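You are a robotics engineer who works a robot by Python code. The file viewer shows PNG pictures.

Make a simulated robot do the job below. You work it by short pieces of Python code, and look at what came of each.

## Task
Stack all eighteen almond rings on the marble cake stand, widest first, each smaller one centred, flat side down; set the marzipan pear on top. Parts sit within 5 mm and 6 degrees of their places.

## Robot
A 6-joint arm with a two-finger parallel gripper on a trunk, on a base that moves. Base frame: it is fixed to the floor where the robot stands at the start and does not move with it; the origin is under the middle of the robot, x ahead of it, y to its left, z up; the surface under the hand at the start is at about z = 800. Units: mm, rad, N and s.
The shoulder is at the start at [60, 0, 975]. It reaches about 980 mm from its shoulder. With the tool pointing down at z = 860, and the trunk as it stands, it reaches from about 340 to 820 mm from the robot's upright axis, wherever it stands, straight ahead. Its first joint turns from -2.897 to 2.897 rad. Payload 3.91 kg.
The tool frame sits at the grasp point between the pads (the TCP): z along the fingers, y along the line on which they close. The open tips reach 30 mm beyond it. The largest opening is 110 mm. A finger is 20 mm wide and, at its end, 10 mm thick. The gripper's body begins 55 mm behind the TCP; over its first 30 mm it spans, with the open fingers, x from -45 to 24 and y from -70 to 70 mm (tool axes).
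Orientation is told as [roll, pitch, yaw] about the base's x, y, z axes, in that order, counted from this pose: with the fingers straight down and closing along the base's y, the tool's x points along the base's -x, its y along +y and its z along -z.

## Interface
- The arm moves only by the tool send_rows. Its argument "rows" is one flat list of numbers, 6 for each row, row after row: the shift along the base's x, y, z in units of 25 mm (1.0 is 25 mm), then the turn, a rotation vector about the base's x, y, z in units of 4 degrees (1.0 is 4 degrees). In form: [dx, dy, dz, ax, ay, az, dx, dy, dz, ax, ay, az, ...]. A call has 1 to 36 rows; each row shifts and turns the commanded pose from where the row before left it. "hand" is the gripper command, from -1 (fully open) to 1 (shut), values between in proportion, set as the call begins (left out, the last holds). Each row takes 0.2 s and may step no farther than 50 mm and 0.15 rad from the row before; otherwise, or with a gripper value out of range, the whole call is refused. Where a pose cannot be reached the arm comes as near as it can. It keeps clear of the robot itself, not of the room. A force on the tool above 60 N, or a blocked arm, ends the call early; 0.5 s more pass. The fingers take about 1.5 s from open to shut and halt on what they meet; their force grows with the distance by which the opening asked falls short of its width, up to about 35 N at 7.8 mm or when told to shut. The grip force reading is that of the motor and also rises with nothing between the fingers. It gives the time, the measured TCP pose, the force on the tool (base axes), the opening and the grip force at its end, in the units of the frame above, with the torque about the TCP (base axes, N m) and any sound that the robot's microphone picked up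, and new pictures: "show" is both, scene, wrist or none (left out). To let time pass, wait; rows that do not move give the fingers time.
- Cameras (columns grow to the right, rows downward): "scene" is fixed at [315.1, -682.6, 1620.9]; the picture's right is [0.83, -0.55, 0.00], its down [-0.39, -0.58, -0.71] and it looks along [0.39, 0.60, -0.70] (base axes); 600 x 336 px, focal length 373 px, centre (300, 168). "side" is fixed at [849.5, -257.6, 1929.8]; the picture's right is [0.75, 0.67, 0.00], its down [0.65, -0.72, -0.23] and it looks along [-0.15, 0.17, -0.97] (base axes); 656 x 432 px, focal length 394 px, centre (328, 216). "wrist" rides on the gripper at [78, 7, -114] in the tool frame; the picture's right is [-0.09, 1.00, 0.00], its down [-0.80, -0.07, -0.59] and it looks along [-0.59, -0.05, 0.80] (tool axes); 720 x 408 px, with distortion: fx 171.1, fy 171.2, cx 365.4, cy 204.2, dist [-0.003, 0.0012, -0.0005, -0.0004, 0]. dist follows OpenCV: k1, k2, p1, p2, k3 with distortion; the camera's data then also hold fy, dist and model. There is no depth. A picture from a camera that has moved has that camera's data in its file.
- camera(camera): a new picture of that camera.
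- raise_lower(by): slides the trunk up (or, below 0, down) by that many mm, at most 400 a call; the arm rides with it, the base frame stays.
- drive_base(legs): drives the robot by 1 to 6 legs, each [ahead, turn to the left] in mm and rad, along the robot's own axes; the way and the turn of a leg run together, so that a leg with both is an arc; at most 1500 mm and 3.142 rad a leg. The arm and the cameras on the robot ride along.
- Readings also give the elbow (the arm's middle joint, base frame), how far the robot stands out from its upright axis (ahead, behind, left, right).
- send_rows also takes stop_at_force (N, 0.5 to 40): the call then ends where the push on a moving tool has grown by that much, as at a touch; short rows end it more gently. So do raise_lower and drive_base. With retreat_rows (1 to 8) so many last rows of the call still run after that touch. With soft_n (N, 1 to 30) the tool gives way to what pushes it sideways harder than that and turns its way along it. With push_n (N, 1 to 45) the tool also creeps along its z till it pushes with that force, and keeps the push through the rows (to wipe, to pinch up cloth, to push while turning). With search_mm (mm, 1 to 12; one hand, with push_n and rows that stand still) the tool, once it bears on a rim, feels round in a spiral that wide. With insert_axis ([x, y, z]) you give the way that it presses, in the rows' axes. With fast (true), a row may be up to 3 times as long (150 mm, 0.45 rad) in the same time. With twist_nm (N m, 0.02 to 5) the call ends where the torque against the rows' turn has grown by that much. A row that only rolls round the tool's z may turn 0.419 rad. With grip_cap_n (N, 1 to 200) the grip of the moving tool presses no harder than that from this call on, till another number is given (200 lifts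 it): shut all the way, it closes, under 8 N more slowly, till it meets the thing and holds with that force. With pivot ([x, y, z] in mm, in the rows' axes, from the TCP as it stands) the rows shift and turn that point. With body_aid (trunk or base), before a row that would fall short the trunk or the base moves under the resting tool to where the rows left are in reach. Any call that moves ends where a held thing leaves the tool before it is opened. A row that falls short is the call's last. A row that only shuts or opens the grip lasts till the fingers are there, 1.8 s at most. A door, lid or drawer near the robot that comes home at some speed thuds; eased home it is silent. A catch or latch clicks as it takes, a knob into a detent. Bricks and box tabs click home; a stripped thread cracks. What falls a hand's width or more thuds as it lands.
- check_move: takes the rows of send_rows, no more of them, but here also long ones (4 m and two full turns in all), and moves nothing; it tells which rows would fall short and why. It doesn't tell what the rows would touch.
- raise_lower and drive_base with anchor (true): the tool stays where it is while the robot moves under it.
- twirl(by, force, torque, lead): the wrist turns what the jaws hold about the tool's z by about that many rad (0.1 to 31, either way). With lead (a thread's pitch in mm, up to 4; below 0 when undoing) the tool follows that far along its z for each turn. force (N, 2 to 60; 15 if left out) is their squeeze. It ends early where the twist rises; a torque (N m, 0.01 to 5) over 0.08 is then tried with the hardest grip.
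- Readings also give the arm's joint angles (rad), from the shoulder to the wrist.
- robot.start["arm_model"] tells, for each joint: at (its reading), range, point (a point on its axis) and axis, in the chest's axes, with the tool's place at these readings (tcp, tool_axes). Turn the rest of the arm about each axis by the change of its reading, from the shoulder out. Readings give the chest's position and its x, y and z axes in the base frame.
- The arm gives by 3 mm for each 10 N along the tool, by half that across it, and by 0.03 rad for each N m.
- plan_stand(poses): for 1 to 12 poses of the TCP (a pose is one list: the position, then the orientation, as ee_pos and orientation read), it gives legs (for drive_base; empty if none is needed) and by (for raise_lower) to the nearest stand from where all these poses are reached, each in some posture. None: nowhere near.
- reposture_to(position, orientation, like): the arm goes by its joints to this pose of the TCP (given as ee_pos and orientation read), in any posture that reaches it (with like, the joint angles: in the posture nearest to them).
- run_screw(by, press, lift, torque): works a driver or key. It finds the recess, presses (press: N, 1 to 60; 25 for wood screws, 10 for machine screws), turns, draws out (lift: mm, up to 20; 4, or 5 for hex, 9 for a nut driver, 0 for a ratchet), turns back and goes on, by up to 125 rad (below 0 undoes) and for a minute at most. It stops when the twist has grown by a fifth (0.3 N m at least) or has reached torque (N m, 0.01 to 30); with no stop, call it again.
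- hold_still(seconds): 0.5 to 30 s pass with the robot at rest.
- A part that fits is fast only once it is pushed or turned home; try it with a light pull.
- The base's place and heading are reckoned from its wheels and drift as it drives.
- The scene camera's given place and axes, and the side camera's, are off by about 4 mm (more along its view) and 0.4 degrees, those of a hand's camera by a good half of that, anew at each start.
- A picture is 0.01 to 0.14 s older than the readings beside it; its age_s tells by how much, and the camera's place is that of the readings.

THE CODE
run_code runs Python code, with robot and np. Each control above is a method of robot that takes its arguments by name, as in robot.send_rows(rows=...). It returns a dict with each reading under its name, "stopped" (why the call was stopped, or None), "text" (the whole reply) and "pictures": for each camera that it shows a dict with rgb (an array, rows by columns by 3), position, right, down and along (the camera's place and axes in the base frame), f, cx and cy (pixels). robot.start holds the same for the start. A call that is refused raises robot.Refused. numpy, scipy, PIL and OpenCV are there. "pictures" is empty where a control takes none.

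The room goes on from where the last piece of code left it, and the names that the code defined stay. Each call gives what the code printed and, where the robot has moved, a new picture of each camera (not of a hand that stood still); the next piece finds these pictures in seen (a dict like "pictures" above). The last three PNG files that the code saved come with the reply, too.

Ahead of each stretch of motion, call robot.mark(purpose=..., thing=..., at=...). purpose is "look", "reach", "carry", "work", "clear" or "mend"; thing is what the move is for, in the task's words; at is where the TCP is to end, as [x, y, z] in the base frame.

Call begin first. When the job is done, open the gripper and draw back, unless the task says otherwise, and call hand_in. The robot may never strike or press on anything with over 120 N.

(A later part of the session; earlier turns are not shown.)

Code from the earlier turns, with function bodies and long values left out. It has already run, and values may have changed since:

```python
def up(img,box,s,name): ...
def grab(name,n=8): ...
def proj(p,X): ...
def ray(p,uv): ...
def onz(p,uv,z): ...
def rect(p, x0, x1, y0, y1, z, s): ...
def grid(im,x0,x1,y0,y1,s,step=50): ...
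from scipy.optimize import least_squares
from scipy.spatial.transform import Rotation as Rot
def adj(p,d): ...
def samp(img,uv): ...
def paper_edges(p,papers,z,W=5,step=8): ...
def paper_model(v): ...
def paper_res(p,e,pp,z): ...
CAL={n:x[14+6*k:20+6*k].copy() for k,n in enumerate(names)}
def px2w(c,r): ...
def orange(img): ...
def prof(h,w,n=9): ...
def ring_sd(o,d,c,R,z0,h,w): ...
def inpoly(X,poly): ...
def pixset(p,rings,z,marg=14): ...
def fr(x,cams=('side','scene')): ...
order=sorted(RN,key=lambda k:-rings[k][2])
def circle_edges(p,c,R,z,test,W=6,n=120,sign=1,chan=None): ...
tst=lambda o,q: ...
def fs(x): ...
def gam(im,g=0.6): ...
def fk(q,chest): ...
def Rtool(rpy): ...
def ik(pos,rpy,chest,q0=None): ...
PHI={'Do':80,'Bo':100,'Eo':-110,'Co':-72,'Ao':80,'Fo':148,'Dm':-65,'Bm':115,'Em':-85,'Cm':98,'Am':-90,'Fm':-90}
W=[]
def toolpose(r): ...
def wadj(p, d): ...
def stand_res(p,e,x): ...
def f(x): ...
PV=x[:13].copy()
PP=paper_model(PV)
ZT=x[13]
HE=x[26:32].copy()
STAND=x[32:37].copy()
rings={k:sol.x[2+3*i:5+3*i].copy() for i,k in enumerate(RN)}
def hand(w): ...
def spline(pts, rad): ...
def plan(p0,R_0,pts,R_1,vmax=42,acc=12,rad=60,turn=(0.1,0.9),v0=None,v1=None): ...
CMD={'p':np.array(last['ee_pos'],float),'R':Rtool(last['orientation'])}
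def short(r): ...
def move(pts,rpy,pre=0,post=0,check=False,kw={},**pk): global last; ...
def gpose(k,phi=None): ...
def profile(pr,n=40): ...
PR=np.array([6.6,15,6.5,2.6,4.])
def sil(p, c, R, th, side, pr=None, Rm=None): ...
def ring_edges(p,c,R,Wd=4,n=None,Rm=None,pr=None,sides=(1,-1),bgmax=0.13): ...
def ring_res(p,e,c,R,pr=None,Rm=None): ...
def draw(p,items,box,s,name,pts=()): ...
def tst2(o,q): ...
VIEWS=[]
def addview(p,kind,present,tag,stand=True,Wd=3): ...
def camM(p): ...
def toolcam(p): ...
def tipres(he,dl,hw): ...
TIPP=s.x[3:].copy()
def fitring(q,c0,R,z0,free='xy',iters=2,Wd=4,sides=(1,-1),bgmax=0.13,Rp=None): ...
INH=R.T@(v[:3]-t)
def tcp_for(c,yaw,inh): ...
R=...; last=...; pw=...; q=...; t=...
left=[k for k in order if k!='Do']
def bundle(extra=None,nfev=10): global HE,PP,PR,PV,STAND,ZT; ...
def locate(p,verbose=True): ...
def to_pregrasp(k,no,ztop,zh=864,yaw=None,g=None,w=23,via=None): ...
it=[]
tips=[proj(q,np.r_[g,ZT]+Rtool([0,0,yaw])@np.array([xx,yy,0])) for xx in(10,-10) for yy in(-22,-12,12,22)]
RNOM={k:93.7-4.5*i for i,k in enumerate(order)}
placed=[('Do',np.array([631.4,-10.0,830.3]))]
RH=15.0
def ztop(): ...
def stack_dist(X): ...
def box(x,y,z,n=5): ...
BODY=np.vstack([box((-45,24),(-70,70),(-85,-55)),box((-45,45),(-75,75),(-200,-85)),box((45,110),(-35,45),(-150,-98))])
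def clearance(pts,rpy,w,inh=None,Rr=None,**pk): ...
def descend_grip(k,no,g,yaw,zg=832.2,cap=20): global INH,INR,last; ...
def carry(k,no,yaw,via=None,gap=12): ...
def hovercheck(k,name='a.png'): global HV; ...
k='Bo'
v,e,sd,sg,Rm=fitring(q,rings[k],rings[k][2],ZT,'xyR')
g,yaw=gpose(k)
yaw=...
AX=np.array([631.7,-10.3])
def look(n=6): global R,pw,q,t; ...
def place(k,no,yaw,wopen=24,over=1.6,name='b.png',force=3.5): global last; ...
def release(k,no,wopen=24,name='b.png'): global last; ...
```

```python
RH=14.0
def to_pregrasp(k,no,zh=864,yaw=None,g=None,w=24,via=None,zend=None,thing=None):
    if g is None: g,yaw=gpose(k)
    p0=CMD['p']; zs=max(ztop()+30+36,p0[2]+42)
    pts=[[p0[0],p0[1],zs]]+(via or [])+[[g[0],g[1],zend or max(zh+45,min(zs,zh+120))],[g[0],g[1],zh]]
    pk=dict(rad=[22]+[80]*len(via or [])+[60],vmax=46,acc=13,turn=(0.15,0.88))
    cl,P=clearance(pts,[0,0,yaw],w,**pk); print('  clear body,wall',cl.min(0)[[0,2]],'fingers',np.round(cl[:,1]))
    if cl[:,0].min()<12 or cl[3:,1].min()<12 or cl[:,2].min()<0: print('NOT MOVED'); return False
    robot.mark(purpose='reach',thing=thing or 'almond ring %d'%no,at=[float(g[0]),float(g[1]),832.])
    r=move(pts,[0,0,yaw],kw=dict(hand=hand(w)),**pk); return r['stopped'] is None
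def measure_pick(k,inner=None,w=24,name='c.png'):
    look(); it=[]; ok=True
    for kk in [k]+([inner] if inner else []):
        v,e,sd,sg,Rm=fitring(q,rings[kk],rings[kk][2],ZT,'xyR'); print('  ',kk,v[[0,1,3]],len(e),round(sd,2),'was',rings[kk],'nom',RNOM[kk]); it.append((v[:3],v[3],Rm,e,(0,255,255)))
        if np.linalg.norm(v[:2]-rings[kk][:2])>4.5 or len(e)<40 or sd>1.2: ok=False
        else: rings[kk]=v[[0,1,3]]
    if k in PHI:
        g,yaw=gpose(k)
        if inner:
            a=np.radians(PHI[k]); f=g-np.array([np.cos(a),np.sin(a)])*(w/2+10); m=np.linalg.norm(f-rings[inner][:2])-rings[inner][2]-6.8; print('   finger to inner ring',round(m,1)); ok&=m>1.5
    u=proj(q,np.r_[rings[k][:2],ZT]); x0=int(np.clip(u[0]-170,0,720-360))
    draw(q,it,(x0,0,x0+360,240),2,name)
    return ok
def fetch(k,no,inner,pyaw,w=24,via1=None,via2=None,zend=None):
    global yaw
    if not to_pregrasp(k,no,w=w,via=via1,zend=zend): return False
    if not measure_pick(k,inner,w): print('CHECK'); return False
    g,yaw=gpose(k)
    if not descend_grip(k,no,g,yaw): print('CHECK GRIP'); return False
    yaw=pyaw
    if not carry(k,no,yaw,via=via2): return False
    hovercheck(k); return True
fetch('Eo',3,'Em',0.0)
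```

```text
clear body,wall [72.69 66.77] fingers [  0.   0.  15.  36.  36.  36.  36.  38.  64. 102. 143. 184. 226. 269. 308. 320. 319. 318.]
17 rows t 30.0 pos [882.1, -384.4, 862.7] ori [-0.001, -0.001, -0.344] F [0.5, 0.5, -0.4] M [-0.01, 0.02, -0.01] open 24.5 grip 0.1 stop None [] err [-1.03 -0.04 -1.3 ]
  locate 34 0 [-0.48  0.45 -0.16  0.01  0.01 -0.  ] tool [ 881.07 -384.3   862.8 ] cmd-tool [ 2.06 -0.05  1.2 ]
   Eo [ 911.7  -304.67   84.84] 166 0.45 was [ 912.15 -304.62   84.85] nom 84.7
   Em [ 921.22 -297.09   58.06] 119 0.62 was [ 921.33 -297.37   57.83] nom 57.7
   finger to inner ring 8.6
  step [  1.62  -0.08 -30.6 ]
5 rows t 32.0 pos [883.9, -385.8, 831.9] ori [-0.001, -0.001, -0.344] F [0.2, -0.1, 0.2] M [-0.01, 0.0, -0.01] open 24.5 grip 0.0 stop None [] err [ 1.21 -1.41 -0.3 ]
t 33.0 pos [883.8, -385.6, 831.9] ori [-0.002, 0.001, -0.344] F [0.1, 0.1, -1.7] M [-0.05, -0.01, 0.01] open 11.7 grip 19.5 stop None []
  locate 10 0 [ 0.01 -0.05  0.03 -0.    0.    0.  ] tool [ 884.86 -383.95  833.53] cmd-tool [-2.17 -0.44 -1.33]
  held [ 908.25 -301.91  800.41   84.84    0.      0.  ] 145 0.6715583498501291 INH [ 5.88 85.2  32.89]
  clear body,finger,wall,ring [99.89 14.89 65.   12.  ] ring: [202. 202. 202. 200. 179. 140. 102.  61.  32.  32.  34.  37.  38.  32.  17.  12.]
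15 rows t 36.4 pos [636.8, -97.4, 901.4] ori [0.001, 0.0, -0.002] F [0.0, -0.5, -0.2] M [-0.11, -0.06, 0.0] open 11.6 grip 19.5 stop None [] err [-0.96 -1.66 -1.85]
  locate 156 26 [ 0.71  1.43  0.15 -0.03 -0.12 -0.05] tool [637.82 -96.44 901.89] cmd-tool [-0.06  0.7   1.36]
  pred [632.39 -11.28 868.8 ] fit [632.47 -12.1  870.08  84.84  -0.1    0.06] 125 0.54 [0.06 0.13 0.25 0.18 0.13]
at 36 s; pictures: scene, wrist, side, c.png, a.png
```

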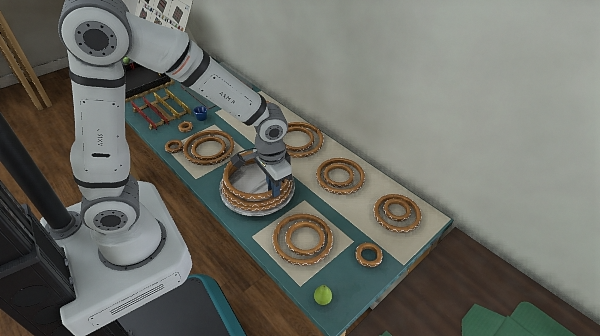

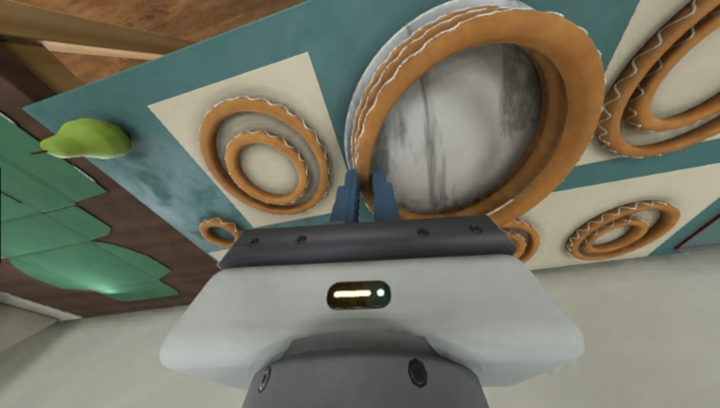

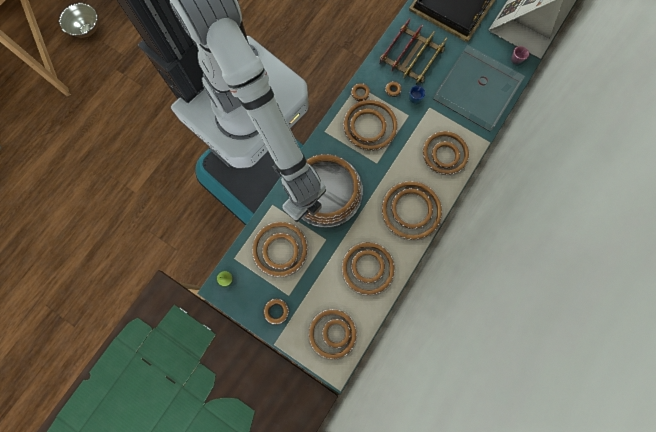

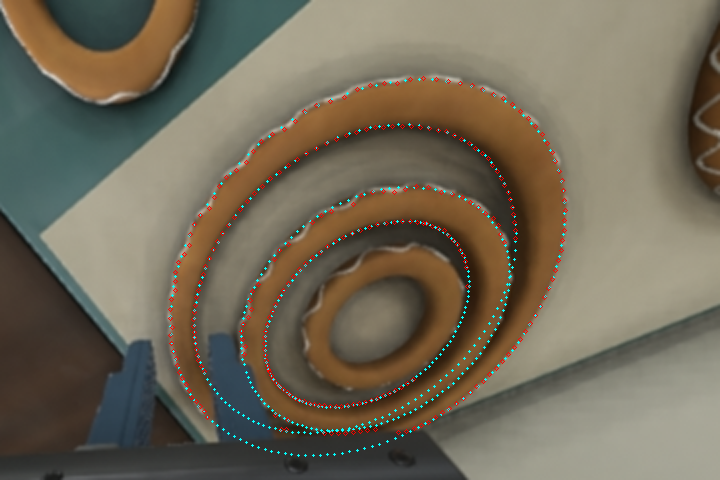

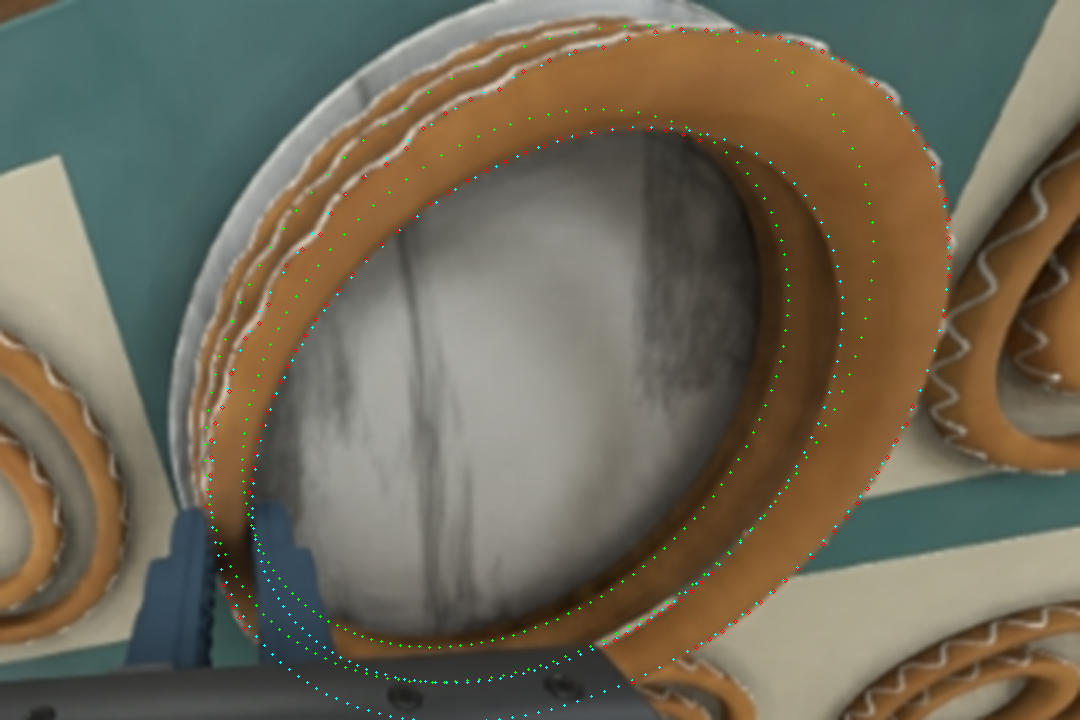

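```python
def refine_inh(k):
    global INH
    c=t+R@INH; v,e,sd,sg,Rm=fitring(q,c,rings[k][2],c[2],'xyz',Wd=2.5,iters=2); n=R.T@(v[:3]-t)
    print('  INH',INH,'->',n,len(e),round(sd,2),sg)
    if np.linalg.norm(n-INH)<3 and len(e)>40: INH=0.25*INH+0.75*n; return True
    return False
if refine_inh('Eo') and place('Eo',3,yaw,over=0.9):
    fetch('Co',4,'Cm',0.1,w=22.5)
```

```text
INH [ 5.88 85.2  32.89] -> [ 5.81 84.38 31.66] 124 0.59 [0.05 0.12 0.14]
5 rows t 37.8 pos [636.2, -96.5, 889.8] ori [0.001, 0.0, -0.002] F [-0.2, 0.2, 0.1] M [-0.04, 0.01, 0.0] open 11.6 grip 19.2 stop None [] err [-0.89 -1.66  0.17]
  locate 140 25 [-0.06  0.83 -1.32 -0.17 -0.04  0.11] tool [636.45 -94.91 889.43] cmd-tool [0.64 0.07 0.21]
  set at [631.1  -10.38 857.23] expected z 858.3625956355124
t 38.6 pos [636.4, -96.6, 890.2] ori [0.001, 0.0, -0.002] F [0.1, -0.3, 1.0] M [-0.01, -0.01, 0.02] open 23.3 grip 0.1 stop None []
  locate 138 28 [ 0.02  0.73 -1.35 -0.17 -0.04  0.11] tool [636.65 -95.04 889.81] cmd-tool [-0.2   0.13 -0.38]
  lies at [631.33 -10.84 856.76  84.84   0.     0.  ] 134 0.55 [0.05 0.1  0.13]
  clear body,wall [73.82 25.27] fingers [  0.   0.  15.  36.  36.  36.  46.  77. 113. 137. 137. 135. 135.]
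12 rows t 41.4 pos [881.1, 37.9, 864.1] ori [-0.002, 0.0, 0.316] F [0.7, 0.4, -0.1] M [-0.02, -0.01, -0.03] open 22.4 grip 0.1 stop None [] err [-0.25 -1.81  0.1 ]
  locate 12 0 [-0.01  0.05  0.12  0.01 -0.    0.  ] tool [880.76  39.38 864.56] cmd-tool [ 0.59  0.33 -0.56]
   Co [855.71 117.08  80.29] 189 0.58 was [856.45 116.37  80.6 ] nom 80.2
   Cm [853.52 121.22  53.49] 139 0.46 was [854.05 120.57  53.54] nom 53.2
   finger to inner ring 3.4
  step [ -0.24   1.34 -32.36]
6 rows t 43.2 pos [882.2, 40.0, 832.4] ori [-0.002, 0.0, 0.316] F [0.5, -0.3, -0.6] M [-0.01, -0.01, -0.02] open 22.4 grip 0.0 stop None [] err [ 1.68 -0.72  0.2 ]
t 44.7 pos [881.4, 39.5, 831.8] ori [-0.002, 0.002, 0.318] F [0.0, 0.5, -0.4] M [-0.07, 0.01, 0.01] open 11.5 grip 17.0 stop None []
  locate 6 0 [ 0.01 -0.09 -0.28 -0.02  0.   -0.  ] tool [880.12  38.91 832.5 ] cmd-tool [ 0.4   1.82 -0.3 ]
  held [856.45 115.37 800.41  80.29   0.     0.  ] 128 0.49423198143579056 INH [-1.37 80.17 31.72]
  clear body,finger,wall,ring [77.52 13.72 26.6  12.  ] ring: [63. 63. 63. 63. 58. 34. 26. 29. 32. 35. 38. 31. 17. 12.]
13 rows t 47.8 pos [638.1, -89.1, 913.5] ori [0.001, 0.001, 0.095] F [0.4, -0.1, 0.4] M [0.13, -0.01, -0.01] open 11.2 grip 21.0 stop None [] err [-0.43  1.35 -1.22]
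  locate 210 41 [-1.04  0.88 -0.35 -0.17 -0.1  -0.09] tool [639.59 -87.95 914.81] cmd-tool [-1.07 -2.5  -0.09]
  pred [633.32  -8.01 883.09] fit [633.87  -7.51 882.76  80.29   3.54  -4.42] 62 0.64 [0.14 0.24 0.87 0.5  1.23]
at 48 s; pictures: scene, wrist, side, b.png, c.png, a.png
```

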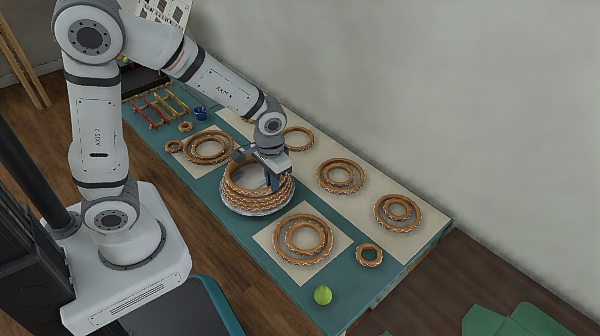

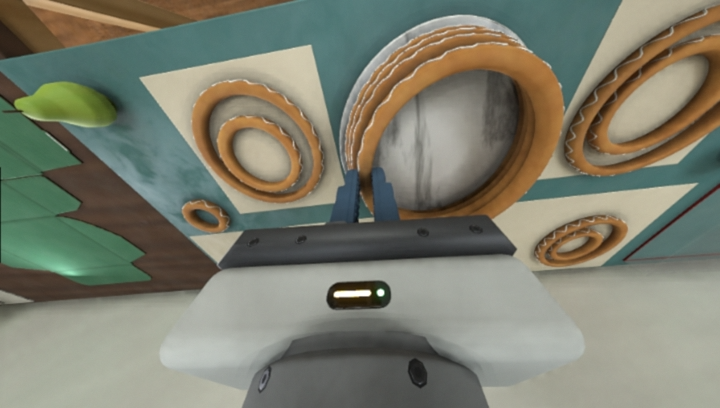

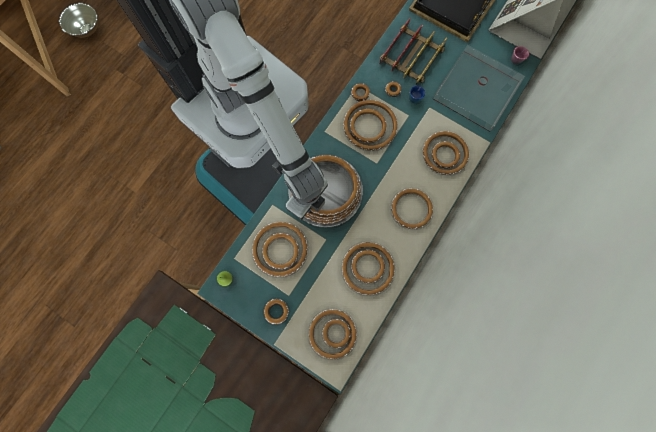

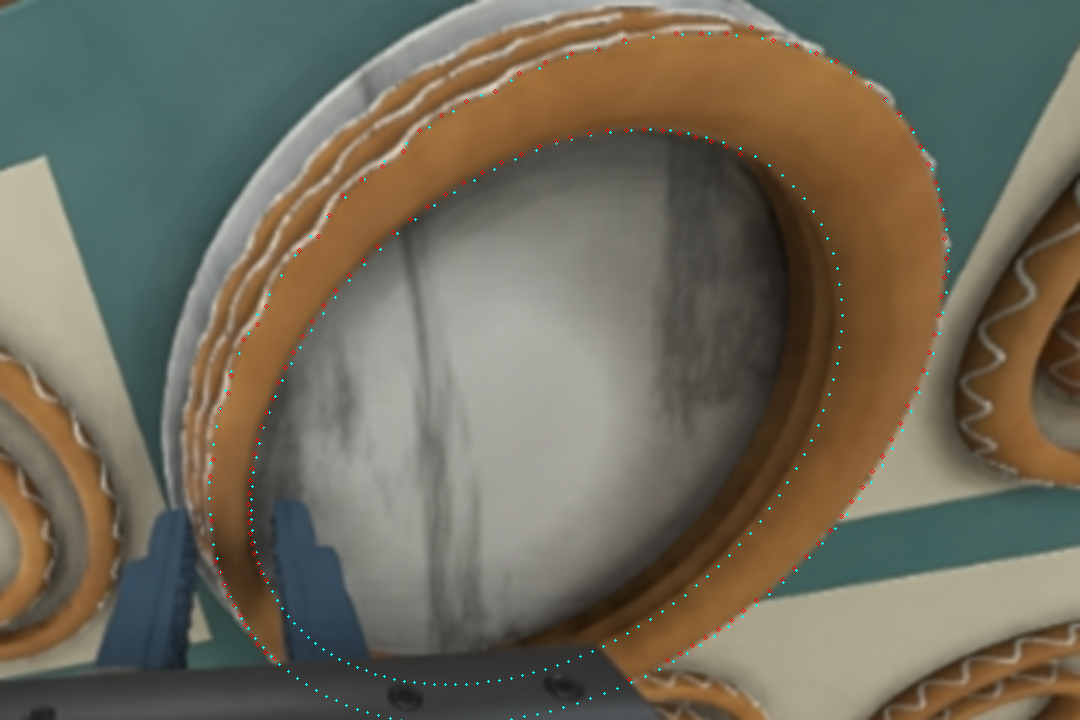

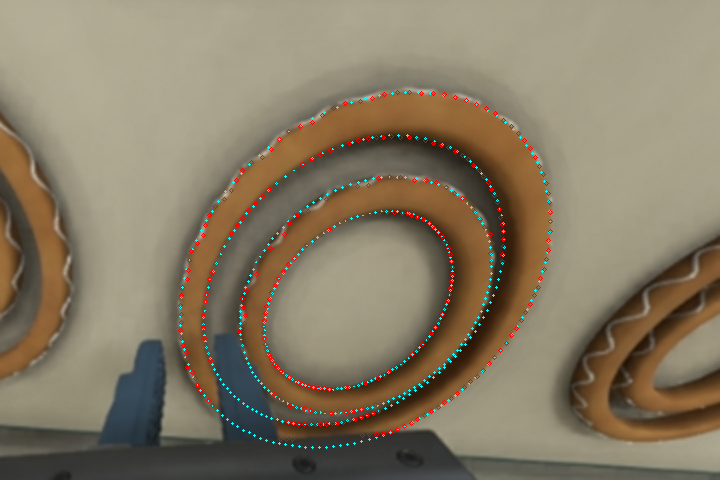

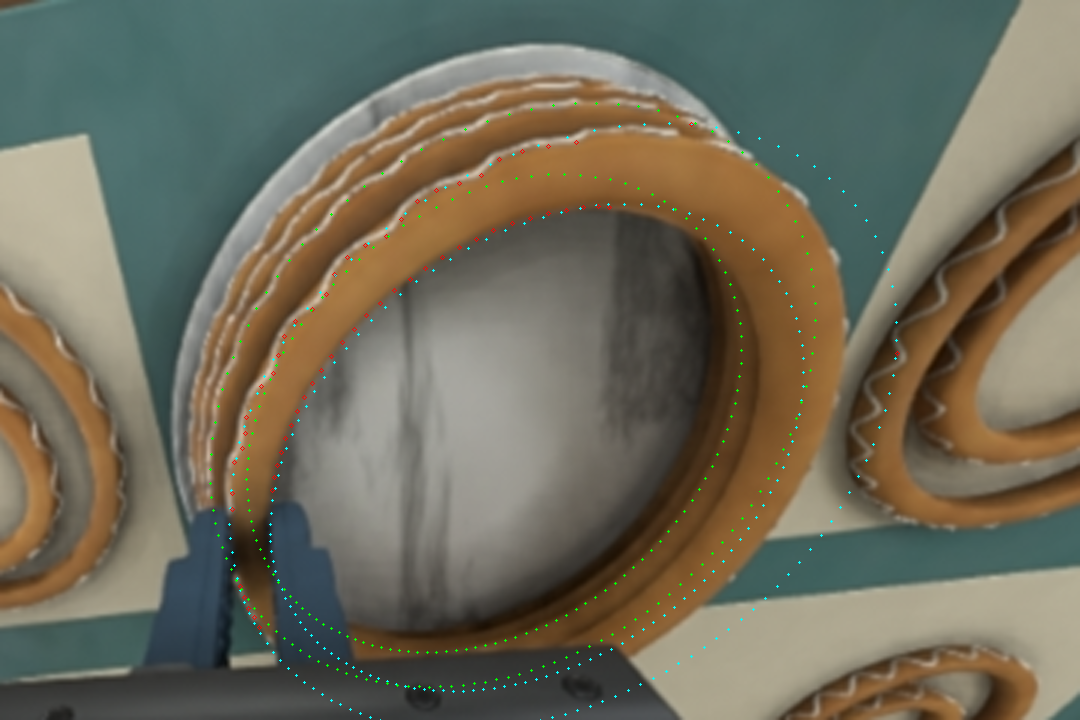

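```python
def fitring2(q,v0,ix,iters=3,Wd=5):
    v=np.array(v0,float); RM=lambda v:Rot.from_rotvec([np.radians(v[4]),np.radians(v[5]),0]).as_matrix()
    for it in range(iters):
        e=ring_edges(q,v[:3],v[3],Wd=Wd if it==0 else 2.5,Rm=RM(v))
        def g(y):
            w=v.copy(); w[ix]=y; return ring_res(q,e,w[:3],w[3],None,RM(w))
        s=least_squares(g,v[ix],loss='soft_l1',f_scale=.5); v[ix]=s.x
    return v,e,np.std(s.fun),np.sqrt(np.diag(np.linalg.pinv(s.jac.T@s.jac)))*np.std(s.fun),RM(v)
c=t+R@INH
for tl in(-3,-4.5,-6):
    v,e,sd,sg,Rm=fitring2(q,[c[0],c[1]-.5,c[2]+80*np.radians(tl),rings['Co'][2],tl,0],[0,1,2,4,5]); print(v,len(e),sd,sg)
print(placed,ztop())
draw(q,[(v[:3],v[3],Rm,e,(0,255,255))]+[(cc,rings[kk][2],None,None,(0,255,0)) for kk,cc in placed[-1:]],(320,0,580,230),5,'a.png')
ps=grab('scene',8); up(ps['rgb'].astype(np.uint8),(210,130,310,225),11,'b.png')
ps=grab('side',8); up(ps['rgb'].astype(np.uint8),(280,145,375,240),11,'c.png')
```

```text
[633.63  -8.99 874.11  80.29  -2.71   0.34] 116 0.5411768883926538 [0.07 0.18 0.35 0.21 0.19]
[633.62  -8.93 874.03  80.29  -2.68   0.32] 117 0.5691770264463508 [0.07 0.21 0.41 0.24 0.19]
[633.62  -8.95 874.05  80.29  -2.68   0.33] 116 0.5544364946507288 [0.07 0.2  0.4  0.23 0.19]
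[('Do', array([631.4, -10. , 830.3])), ('Bo', array([630.88,  -9.46, 844.36])), ('Eo', array([631.21, -10.61, 856.99]))] 870.994047193517
at 48 s; pictures: a.png, b.png, c.png
```

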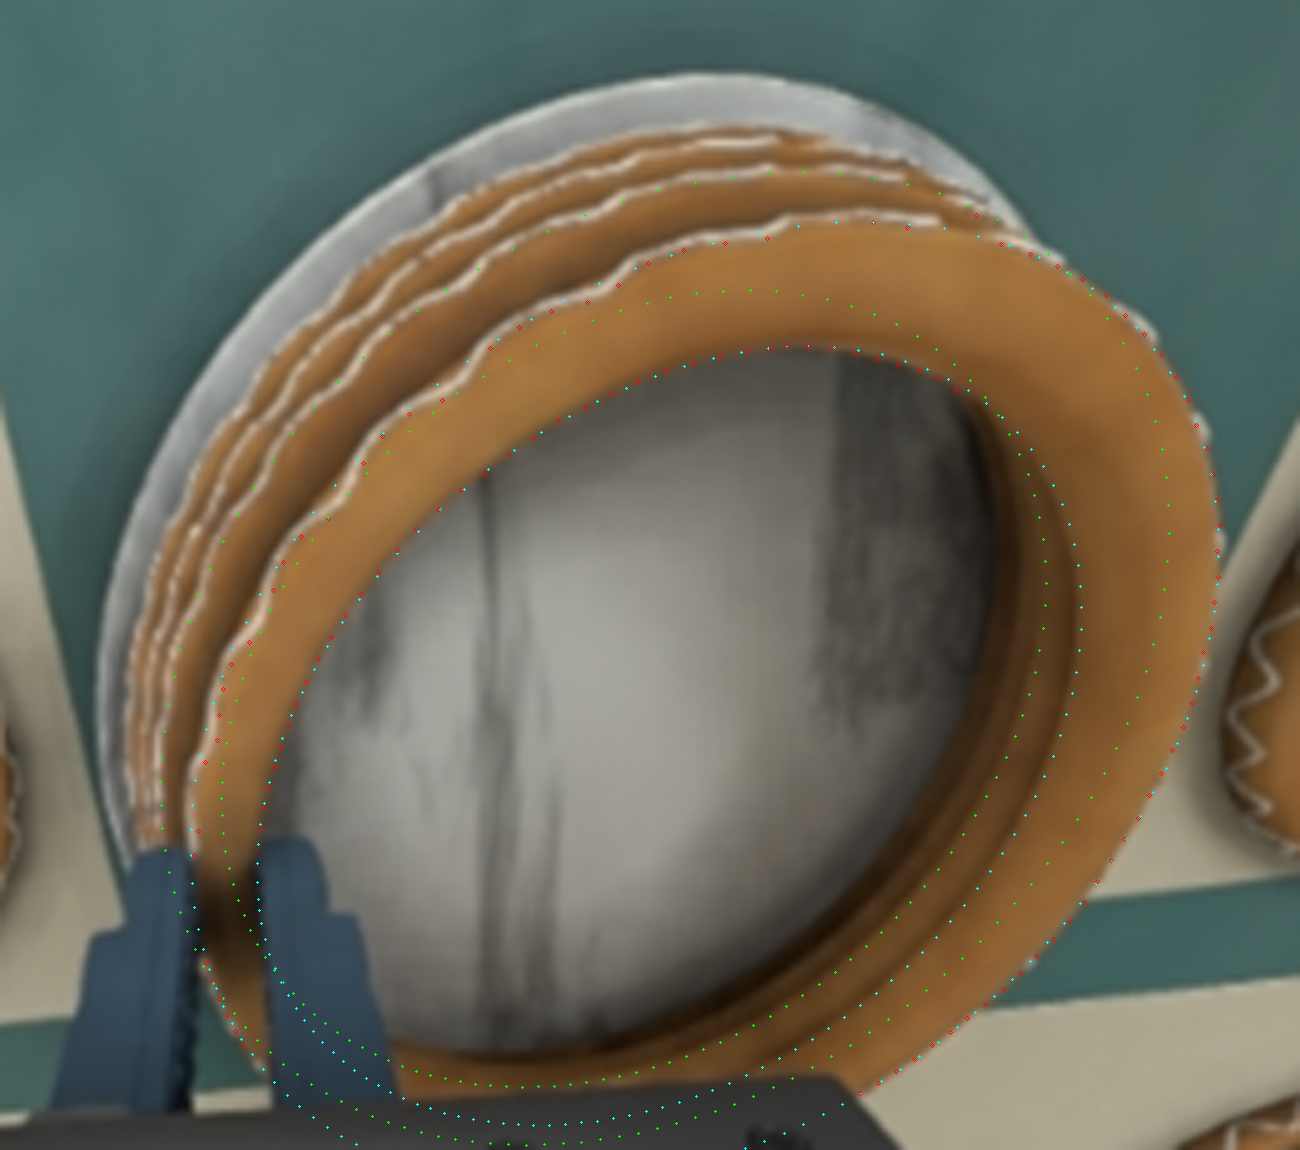

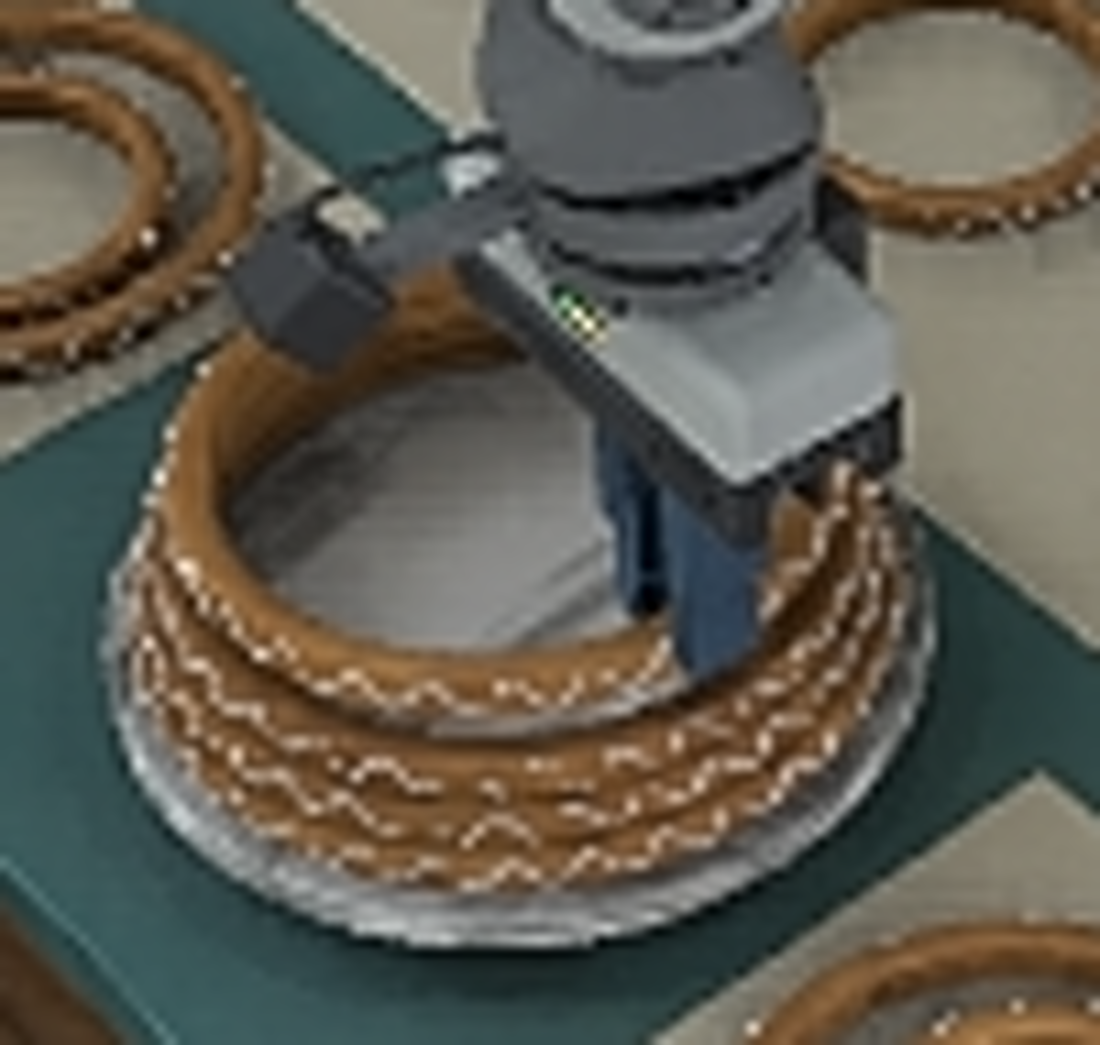

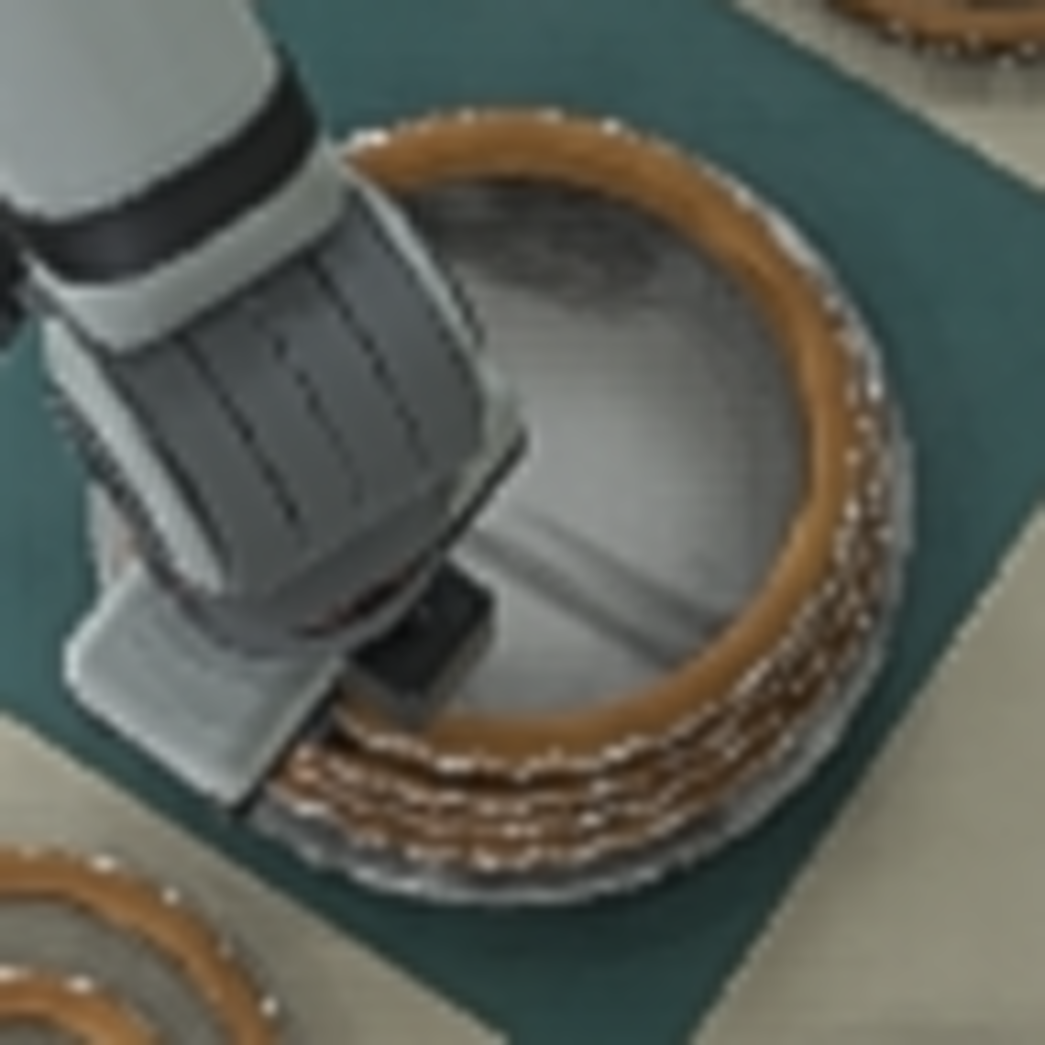

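```python
def place_tilted(k,no,v,over=0.6,force=3.5,purpose='mend'):
    global last,INH
    rv=np.radians([v[4],v[5],0]); inh=R.T@(v[:3]-t); INH=inh
    U=[0,.45,.8,1,1,1]; Lq=[0,.3,.8,1,1,1]; Hq=[1,.87,.62,.36,.15,0]
    drop=RNOM[k]*np.linalg.norm(rv); zf=v[2]+drop; ze=ztop()-over; P=[]
    for u,l,h in zip(U,Lq,Hq):
        c=np.r_[v[:2]+(AX-v[:2])*l,ze+(zf-ze)*h-drop*(1-u)]
        P.append(c-Rot.from_rotvec(-rv*u).as_matrix()@R@inh)
    P=np.array(P); rows=np.hstack([np.diff(P,axis=0)/25,np.diff(U)[:,None]*np.degrees(-rv)/4]); print(P)
    robot.mark(purpose=purpose,thing='almond ring %d'%no,at=P[-1].tolist())
    r=robot.send_rows(rows=rows.ravel().tolist(),stop_at_force=force); last=r; print(short(r))
    CMD['R']=Rot.from_rotvec(-rv).as_matrix()@CMD['R']; CMD['p']=P[-1]
    look(8); c=t+R@inh
    v,e,sd,sg,Rm=fitring2(q,[*c,rings[k][2],0,0],[0,1,2,4,5],Wd=4); print('pred',c,'fit',v,len(e),sd,sg,ztop())
    return v,e,Rm
v,e,Rm=place_tilted('Co',4,v)
draw(q,[(v[:3],v[3],Rm,e,(0,255,255))]+[(cc,rings[kk][2],None,None,(0,255,0)) for kk,cc in placed[-1:]],(320,0,600,230),4,'a.png')
```

```text
[[639.59 -87.95 914.81]
 [638.91 -89.19 913.89]
 [637.87 -90.49 912.05]
 [637.44 -91.11 910.12]
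 [637.44 -91.11 908.56]
 [637.44 -91.11 907.45]]
t 49.2 pos [637.0, -92.6, 907.1] ori [0.045, -0.009, 0.095] F [-0.8, -0.2, 0.0] M [0.06, 0.03, -0.05] open 11.2 grip 20.9 stop None []
  locate 205 40 [ 0.65  0.45 -1.3  -0.12 -0.07  0.01] tool [637.44 -91.32 907.59] cmd-tool [ 0.    0.21 -0.14]
pred [631.6  -10.64 870.26] fit [631.59 -10.54 870.35  80.29   0.18   0.13] 108 0.6066461383624003 [0.08 0.23 0.4  0.26 0.21] 870.994047193517
at 49 s; pictures: scene, wrist, side, a.png
```

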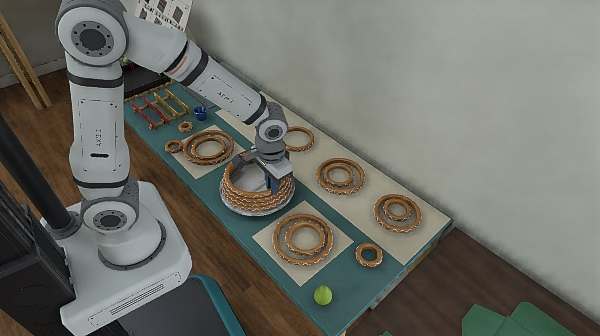

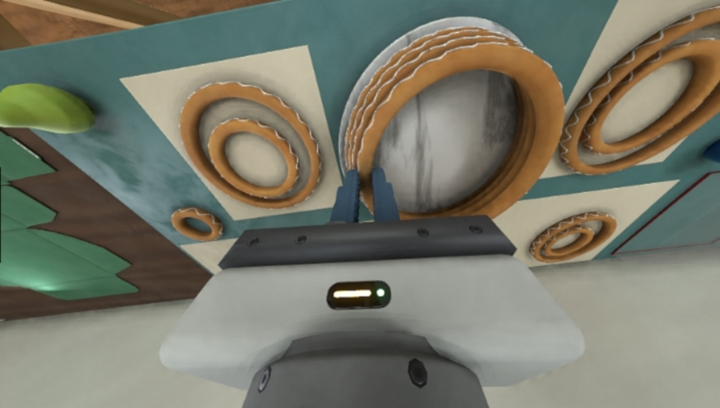

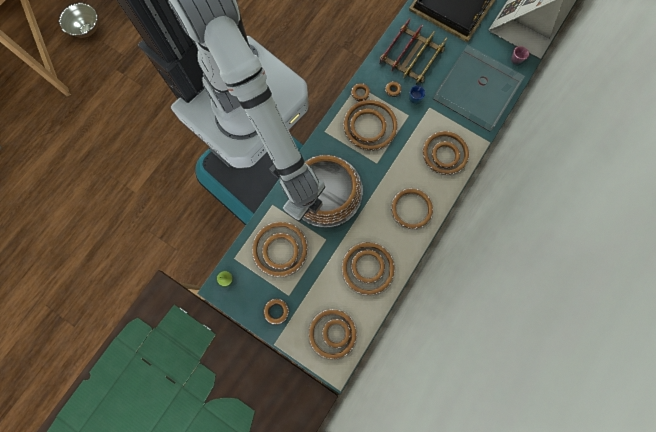

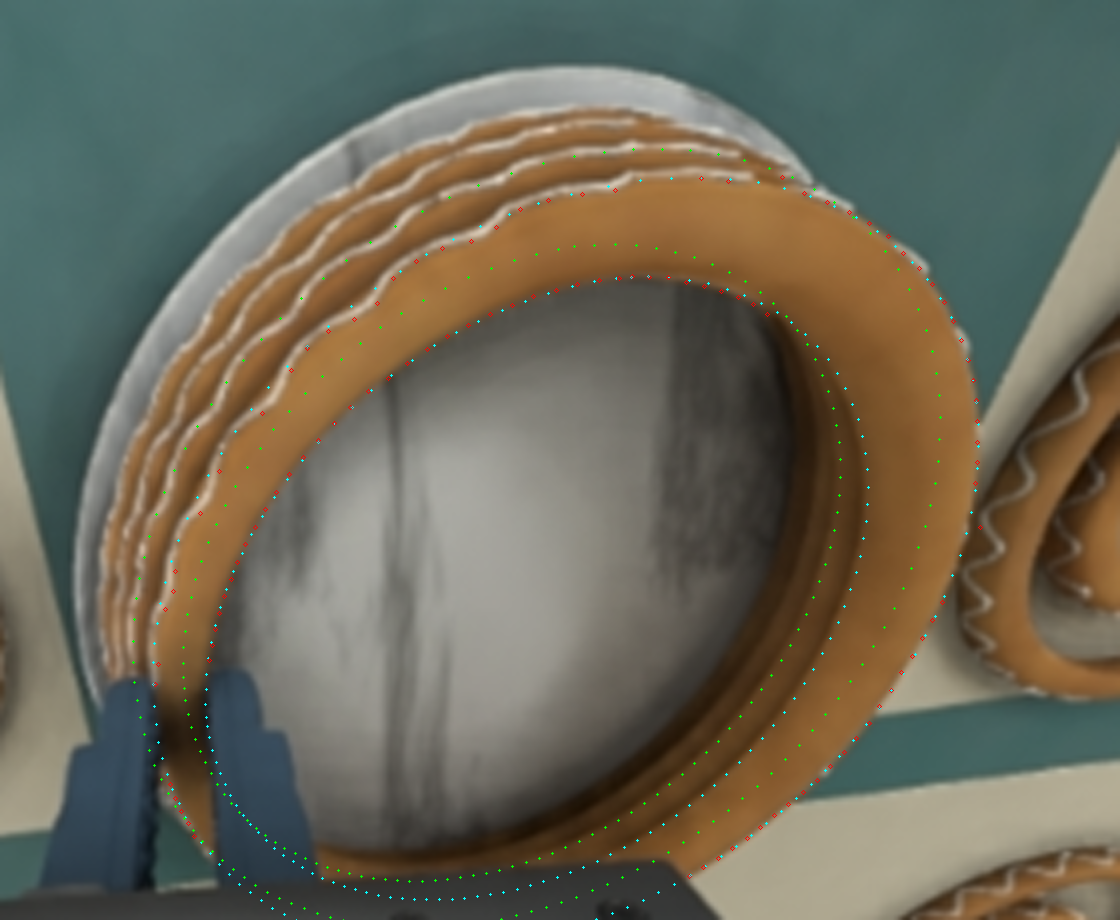

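```python
release('Co',4,wopen=23); RH=13.4
def inhand(k,Wd=5):
    look(6); c=t+R@INH
    v,e,sd,sg,Rm=fitring2(q,[*c,rings[k][2],0,0],[0,1,2,4,5],Wd=Wd); print('  pred',c,'fit',v,len(e),round(sd,2),sg,'inh',R.T@(v[:3]-t))
    return v,e,Rm
k='Ao'
if to_pregrasp(k,5,w=23) and measure_pick(k,'Am',23):
    g,yaw=gpose(k)
    if descend_grip(k,5,g,yaw,zg=831.8,cap=30):
        robot.mark(purpose='carry',thing='almond ring 5',at=[640,65,ztop()+32])
        r=move([CMD['p']+[0,0,45]],[0,0,yaw],vmax=20,acc=7)
        v,e,Rm=inhand(k); draw(q,[(v[:3],v[3],Rm,e,(0,255,255))],(120,0,480,240),3,'a.png')
```

```text
t 49.9 pos [637.8, -93.0, 905.8] ori [0.045, -0.009, 0.095] F [0.7, 0.5, -0.6] M [0.0, -0.02, -0.01] open 23.2 grip 0.1 stop None []
  locate 201 41 [ 0.68  0.59 -0.77 -0.06 -0.06  0.01] tool [637.55 -91.6  906.8 ] cmd-tool [-0.11  0.28  0.79]
  lies at [632.07 -11.11 870.03  80.29   0.     0.  ] 126 0.53 [0.06 0.11 0.15]
  clear body,wall [ 77.95 249.52] fingers [  0.   1.  20.  35.  35.  35.  35.  37.  64. 103. 144. 184. 202. 198. 194. 193.]
15 rows t 53.3 pos [603.0, 317.1, 865.7] ori [-0.003, 0.0, -0.171] F [0.3, -0.8, -0.4] M [0.03, 0.02, 0.01] open 23.2 grip 0.1 stop None [] err [-1.37 -1.23  1.7 ]
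  locate 70 11 [ 0.41 -0.13  0.4  -0.02  0.    0.07] tool [604.24 319.24 865.47] cmd-tool [ 0.14 -0.92 -1.47]
   Ao [590.89 243.66  76.15] 180 0.36 was [591.21 243.71  75.77] nom 75.7
   Am [587.67 236.91  49.2 ] 121 0.41 was [587.51 236.61  49.13] nom 48.7
   finger to inner ring 5.9
  step [ -0.13  -0.6  -33.67]
6 rows t 55.2 pos [603.3, 315.8, 829.8] ori [-0.002, -0.002, -0.171] F [0.2, 0.0, 1.2] M [0.02, -0.01, -0.02] open 23.1 grip 0.1 stop None [] err [-0.81 -2.85 -2.  ]
t 56.2 pos [603.4, 315.8, 829.9] ori [-0.001, -0.001, -0.168] F [-0.4, 0.1, 1.0] M [0.01, -0.02, 0.05] open 11.5 grip 28.8 stop None []
  locate 53 0 [ 0.08 -0.39  0.49 -0.    0.    0.06] tool [605.21 317.54 831.22] cmd-tool [-1.1   1.11  0.58]
  held [587.73 243.53 800.41  76.15   0.     0.  ] 128 0.5244325139095413 INH [  4.65 -75.78  31.08]
5 rows t 57.5 pos [605.9, 316.3, 875.1] ori [0.0, 0.0, -0.17] F [-0.2, 0.3, -0.4] M [0.05, -0.01, -0.02] open 11.5 grip 29.1 stop None [] err [ 0.69 -1.24 -1.12]
  locate 84 15 [ 0.97  1.05  0.09  0.01 -0.01  0.04] tool [606.38 317.31 875.53] cmd-tool [-1.17  0.22  0.69]
  pred [588.97 243.35 844.6 ] fit [588.73 243.68 844.44  76.15  -0.23   0.17] 151 0.63 [0.07 0.19 0.35 0.21 0.24] inh [  4.94 -75.5   31.24]
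at 58 s; pictures: scene, wrist, side, b.png, c.png, a.png
```

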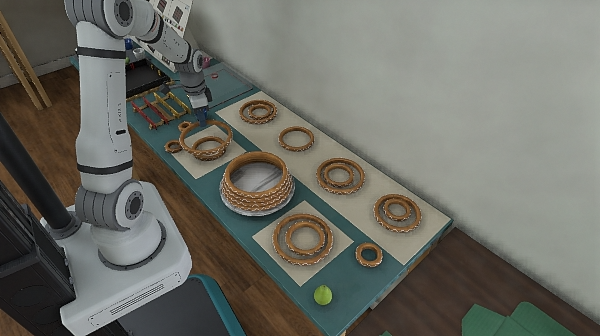

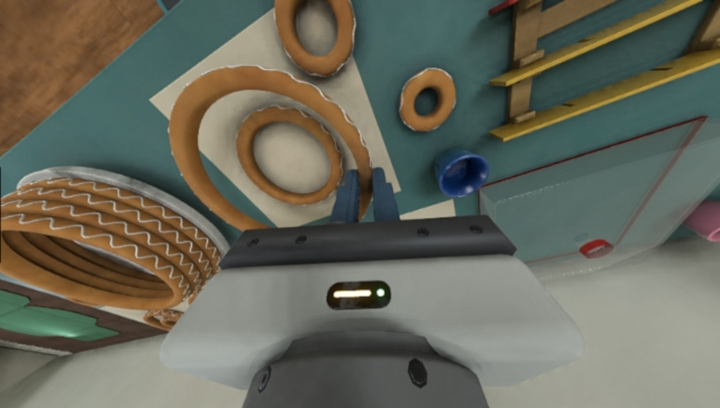

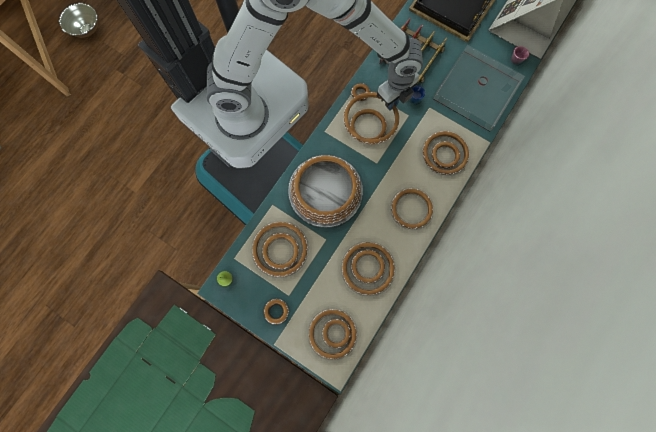

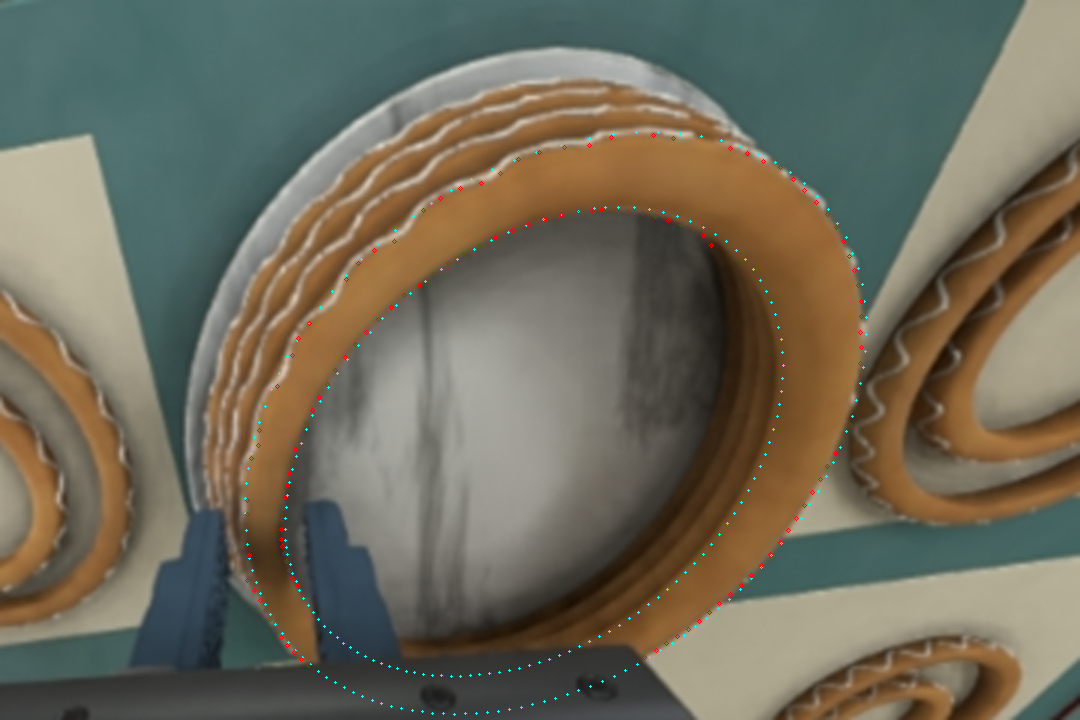

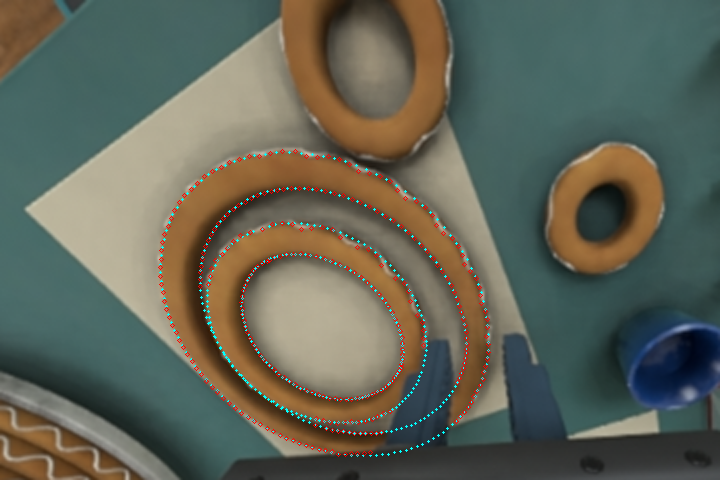

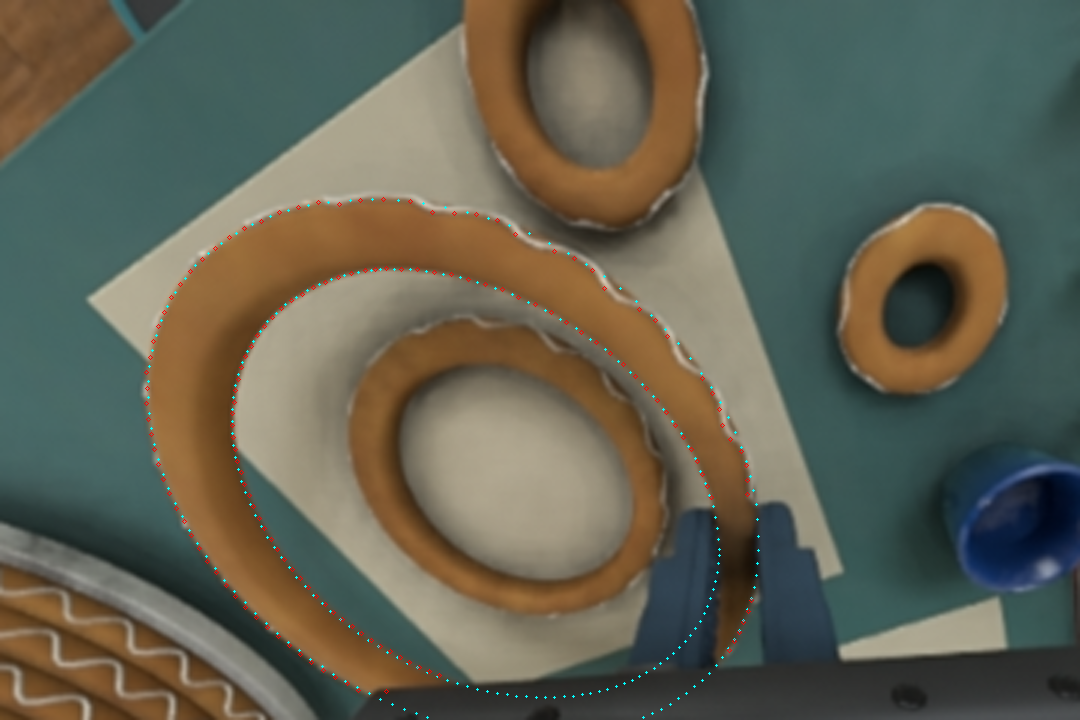

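```python
def hovercheck(k,name='a.png'):
    global INH,HV
    look(8); c=t+R@INH
    v,e,sd,sg,Rm=fitring2(q,[*c,rings[k][2],0,0],[0,1,2,4,5],Wd=3,iters=2); HV=v; print('  pred',c,'fit',v,len(e),round(sd,2),sg)
    far=((e[:,1]==1)&(np.cos(e[:,0]-np.arctan2(*(c-t)[[1,0]]))>0.6)).sum()
    kk,cc=placed[-1]; u=proj(q,c); x0=int(np.clip(u[0]-170,0,720-360))
    draw(q,[(c,rings[k][2],None,e,(0,255,255)),(cc,rings[kk][2],None,None,(0,255,0))],(x0,0,x0+360,240),3,name)
    ok=np.linalg.norm(v[:3]-c)<2.5 and np.hypot(v[4],v[5])<1.5 and far>=4
    print('  far edges',far,'ok',ok)
    return ok and refine_inh(k)
INH=0.5*(INH+R.T@(v[:3]-t)); yaw=-0.1
if carry(k,5,yaw,gap=15) and hovercheck(k): place(k,5,yaw,wopen=23,over=0.7)
```

```text
clear body,finger,wall,ring [101.16  16.16 247.67  15.  ] ring: [69. 70. 77. 82. 61. 34. 34. 36. 39. 41. 34. 20. 15.]
12 rows t 60.4 pos [642.3, 64.4, 927.7] ori [0.002, 0.0, -0.104] F [0.1, 0.1, -1.2] M [0.05, -0.05, -0.02] open 11.4 grip 28.5 stop None [] err [-1.9   0.15 -2.01]
  locate 231 47 [-0.01 -0.98  0.49  0.04  0.02 -0.07] tool [643.23  64.31 928.66] cmd-tool [ 0.98 -0.06  1.05]
  pred [630.62 -10.44 897.53] fit [630.48 -10.27 897.46  76.15  -0.12   0.27] 101 0.61 [0.08 0.18 0.28 0.2  0.2 ]
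  far edges 26 ok True
  INH [  4.79 -75.64  31.16] -> [  4.96 -75.53  31.1 ] 101 0.63 [0.08 0.16 0.18]
5 rows t 61.6 pos [642.5, 63.1, 914.0] ori [0.003, 0.0, -0.104] F [0.1, 0.2, -1.1] M [0.01, -0.01, -0.01] open 11.4 grip 29.0 stop None [] err [-1.92 -1.26  0.07]
  locate 230 48 [ 0.39 -0.7  -0.25 -0.01  0.04 -0.03] tool [643.79  63.17 914.9 ] cmd-tool [ 0.64  1.19 -0.97]
  set at [631.03 -11.48 883.81] expected z 883.54679564886
t 62.2 pos [642.6, 63.2, 913.8] ori [0.001, 0.0, -0.1] F [-0.5, 0.8, -0.3] M [-0.02, -0.02, 0.02] open 23.5 grip 0.0 stop None []
  locate 231 44 [ 0.23  0.01 -0.26  0.07 -0.02 -0.02] tool [643.91  63.13 914.69] cmd-tool [-0.12  0.04  0.21]
  lies at [631.61 -11.35 882.48  76.15   0.     0.  ] 108 0.72 [0.09 0.16 0.22]
at 62 s; pictures: scene, wrist, side, a.png, b.png
```

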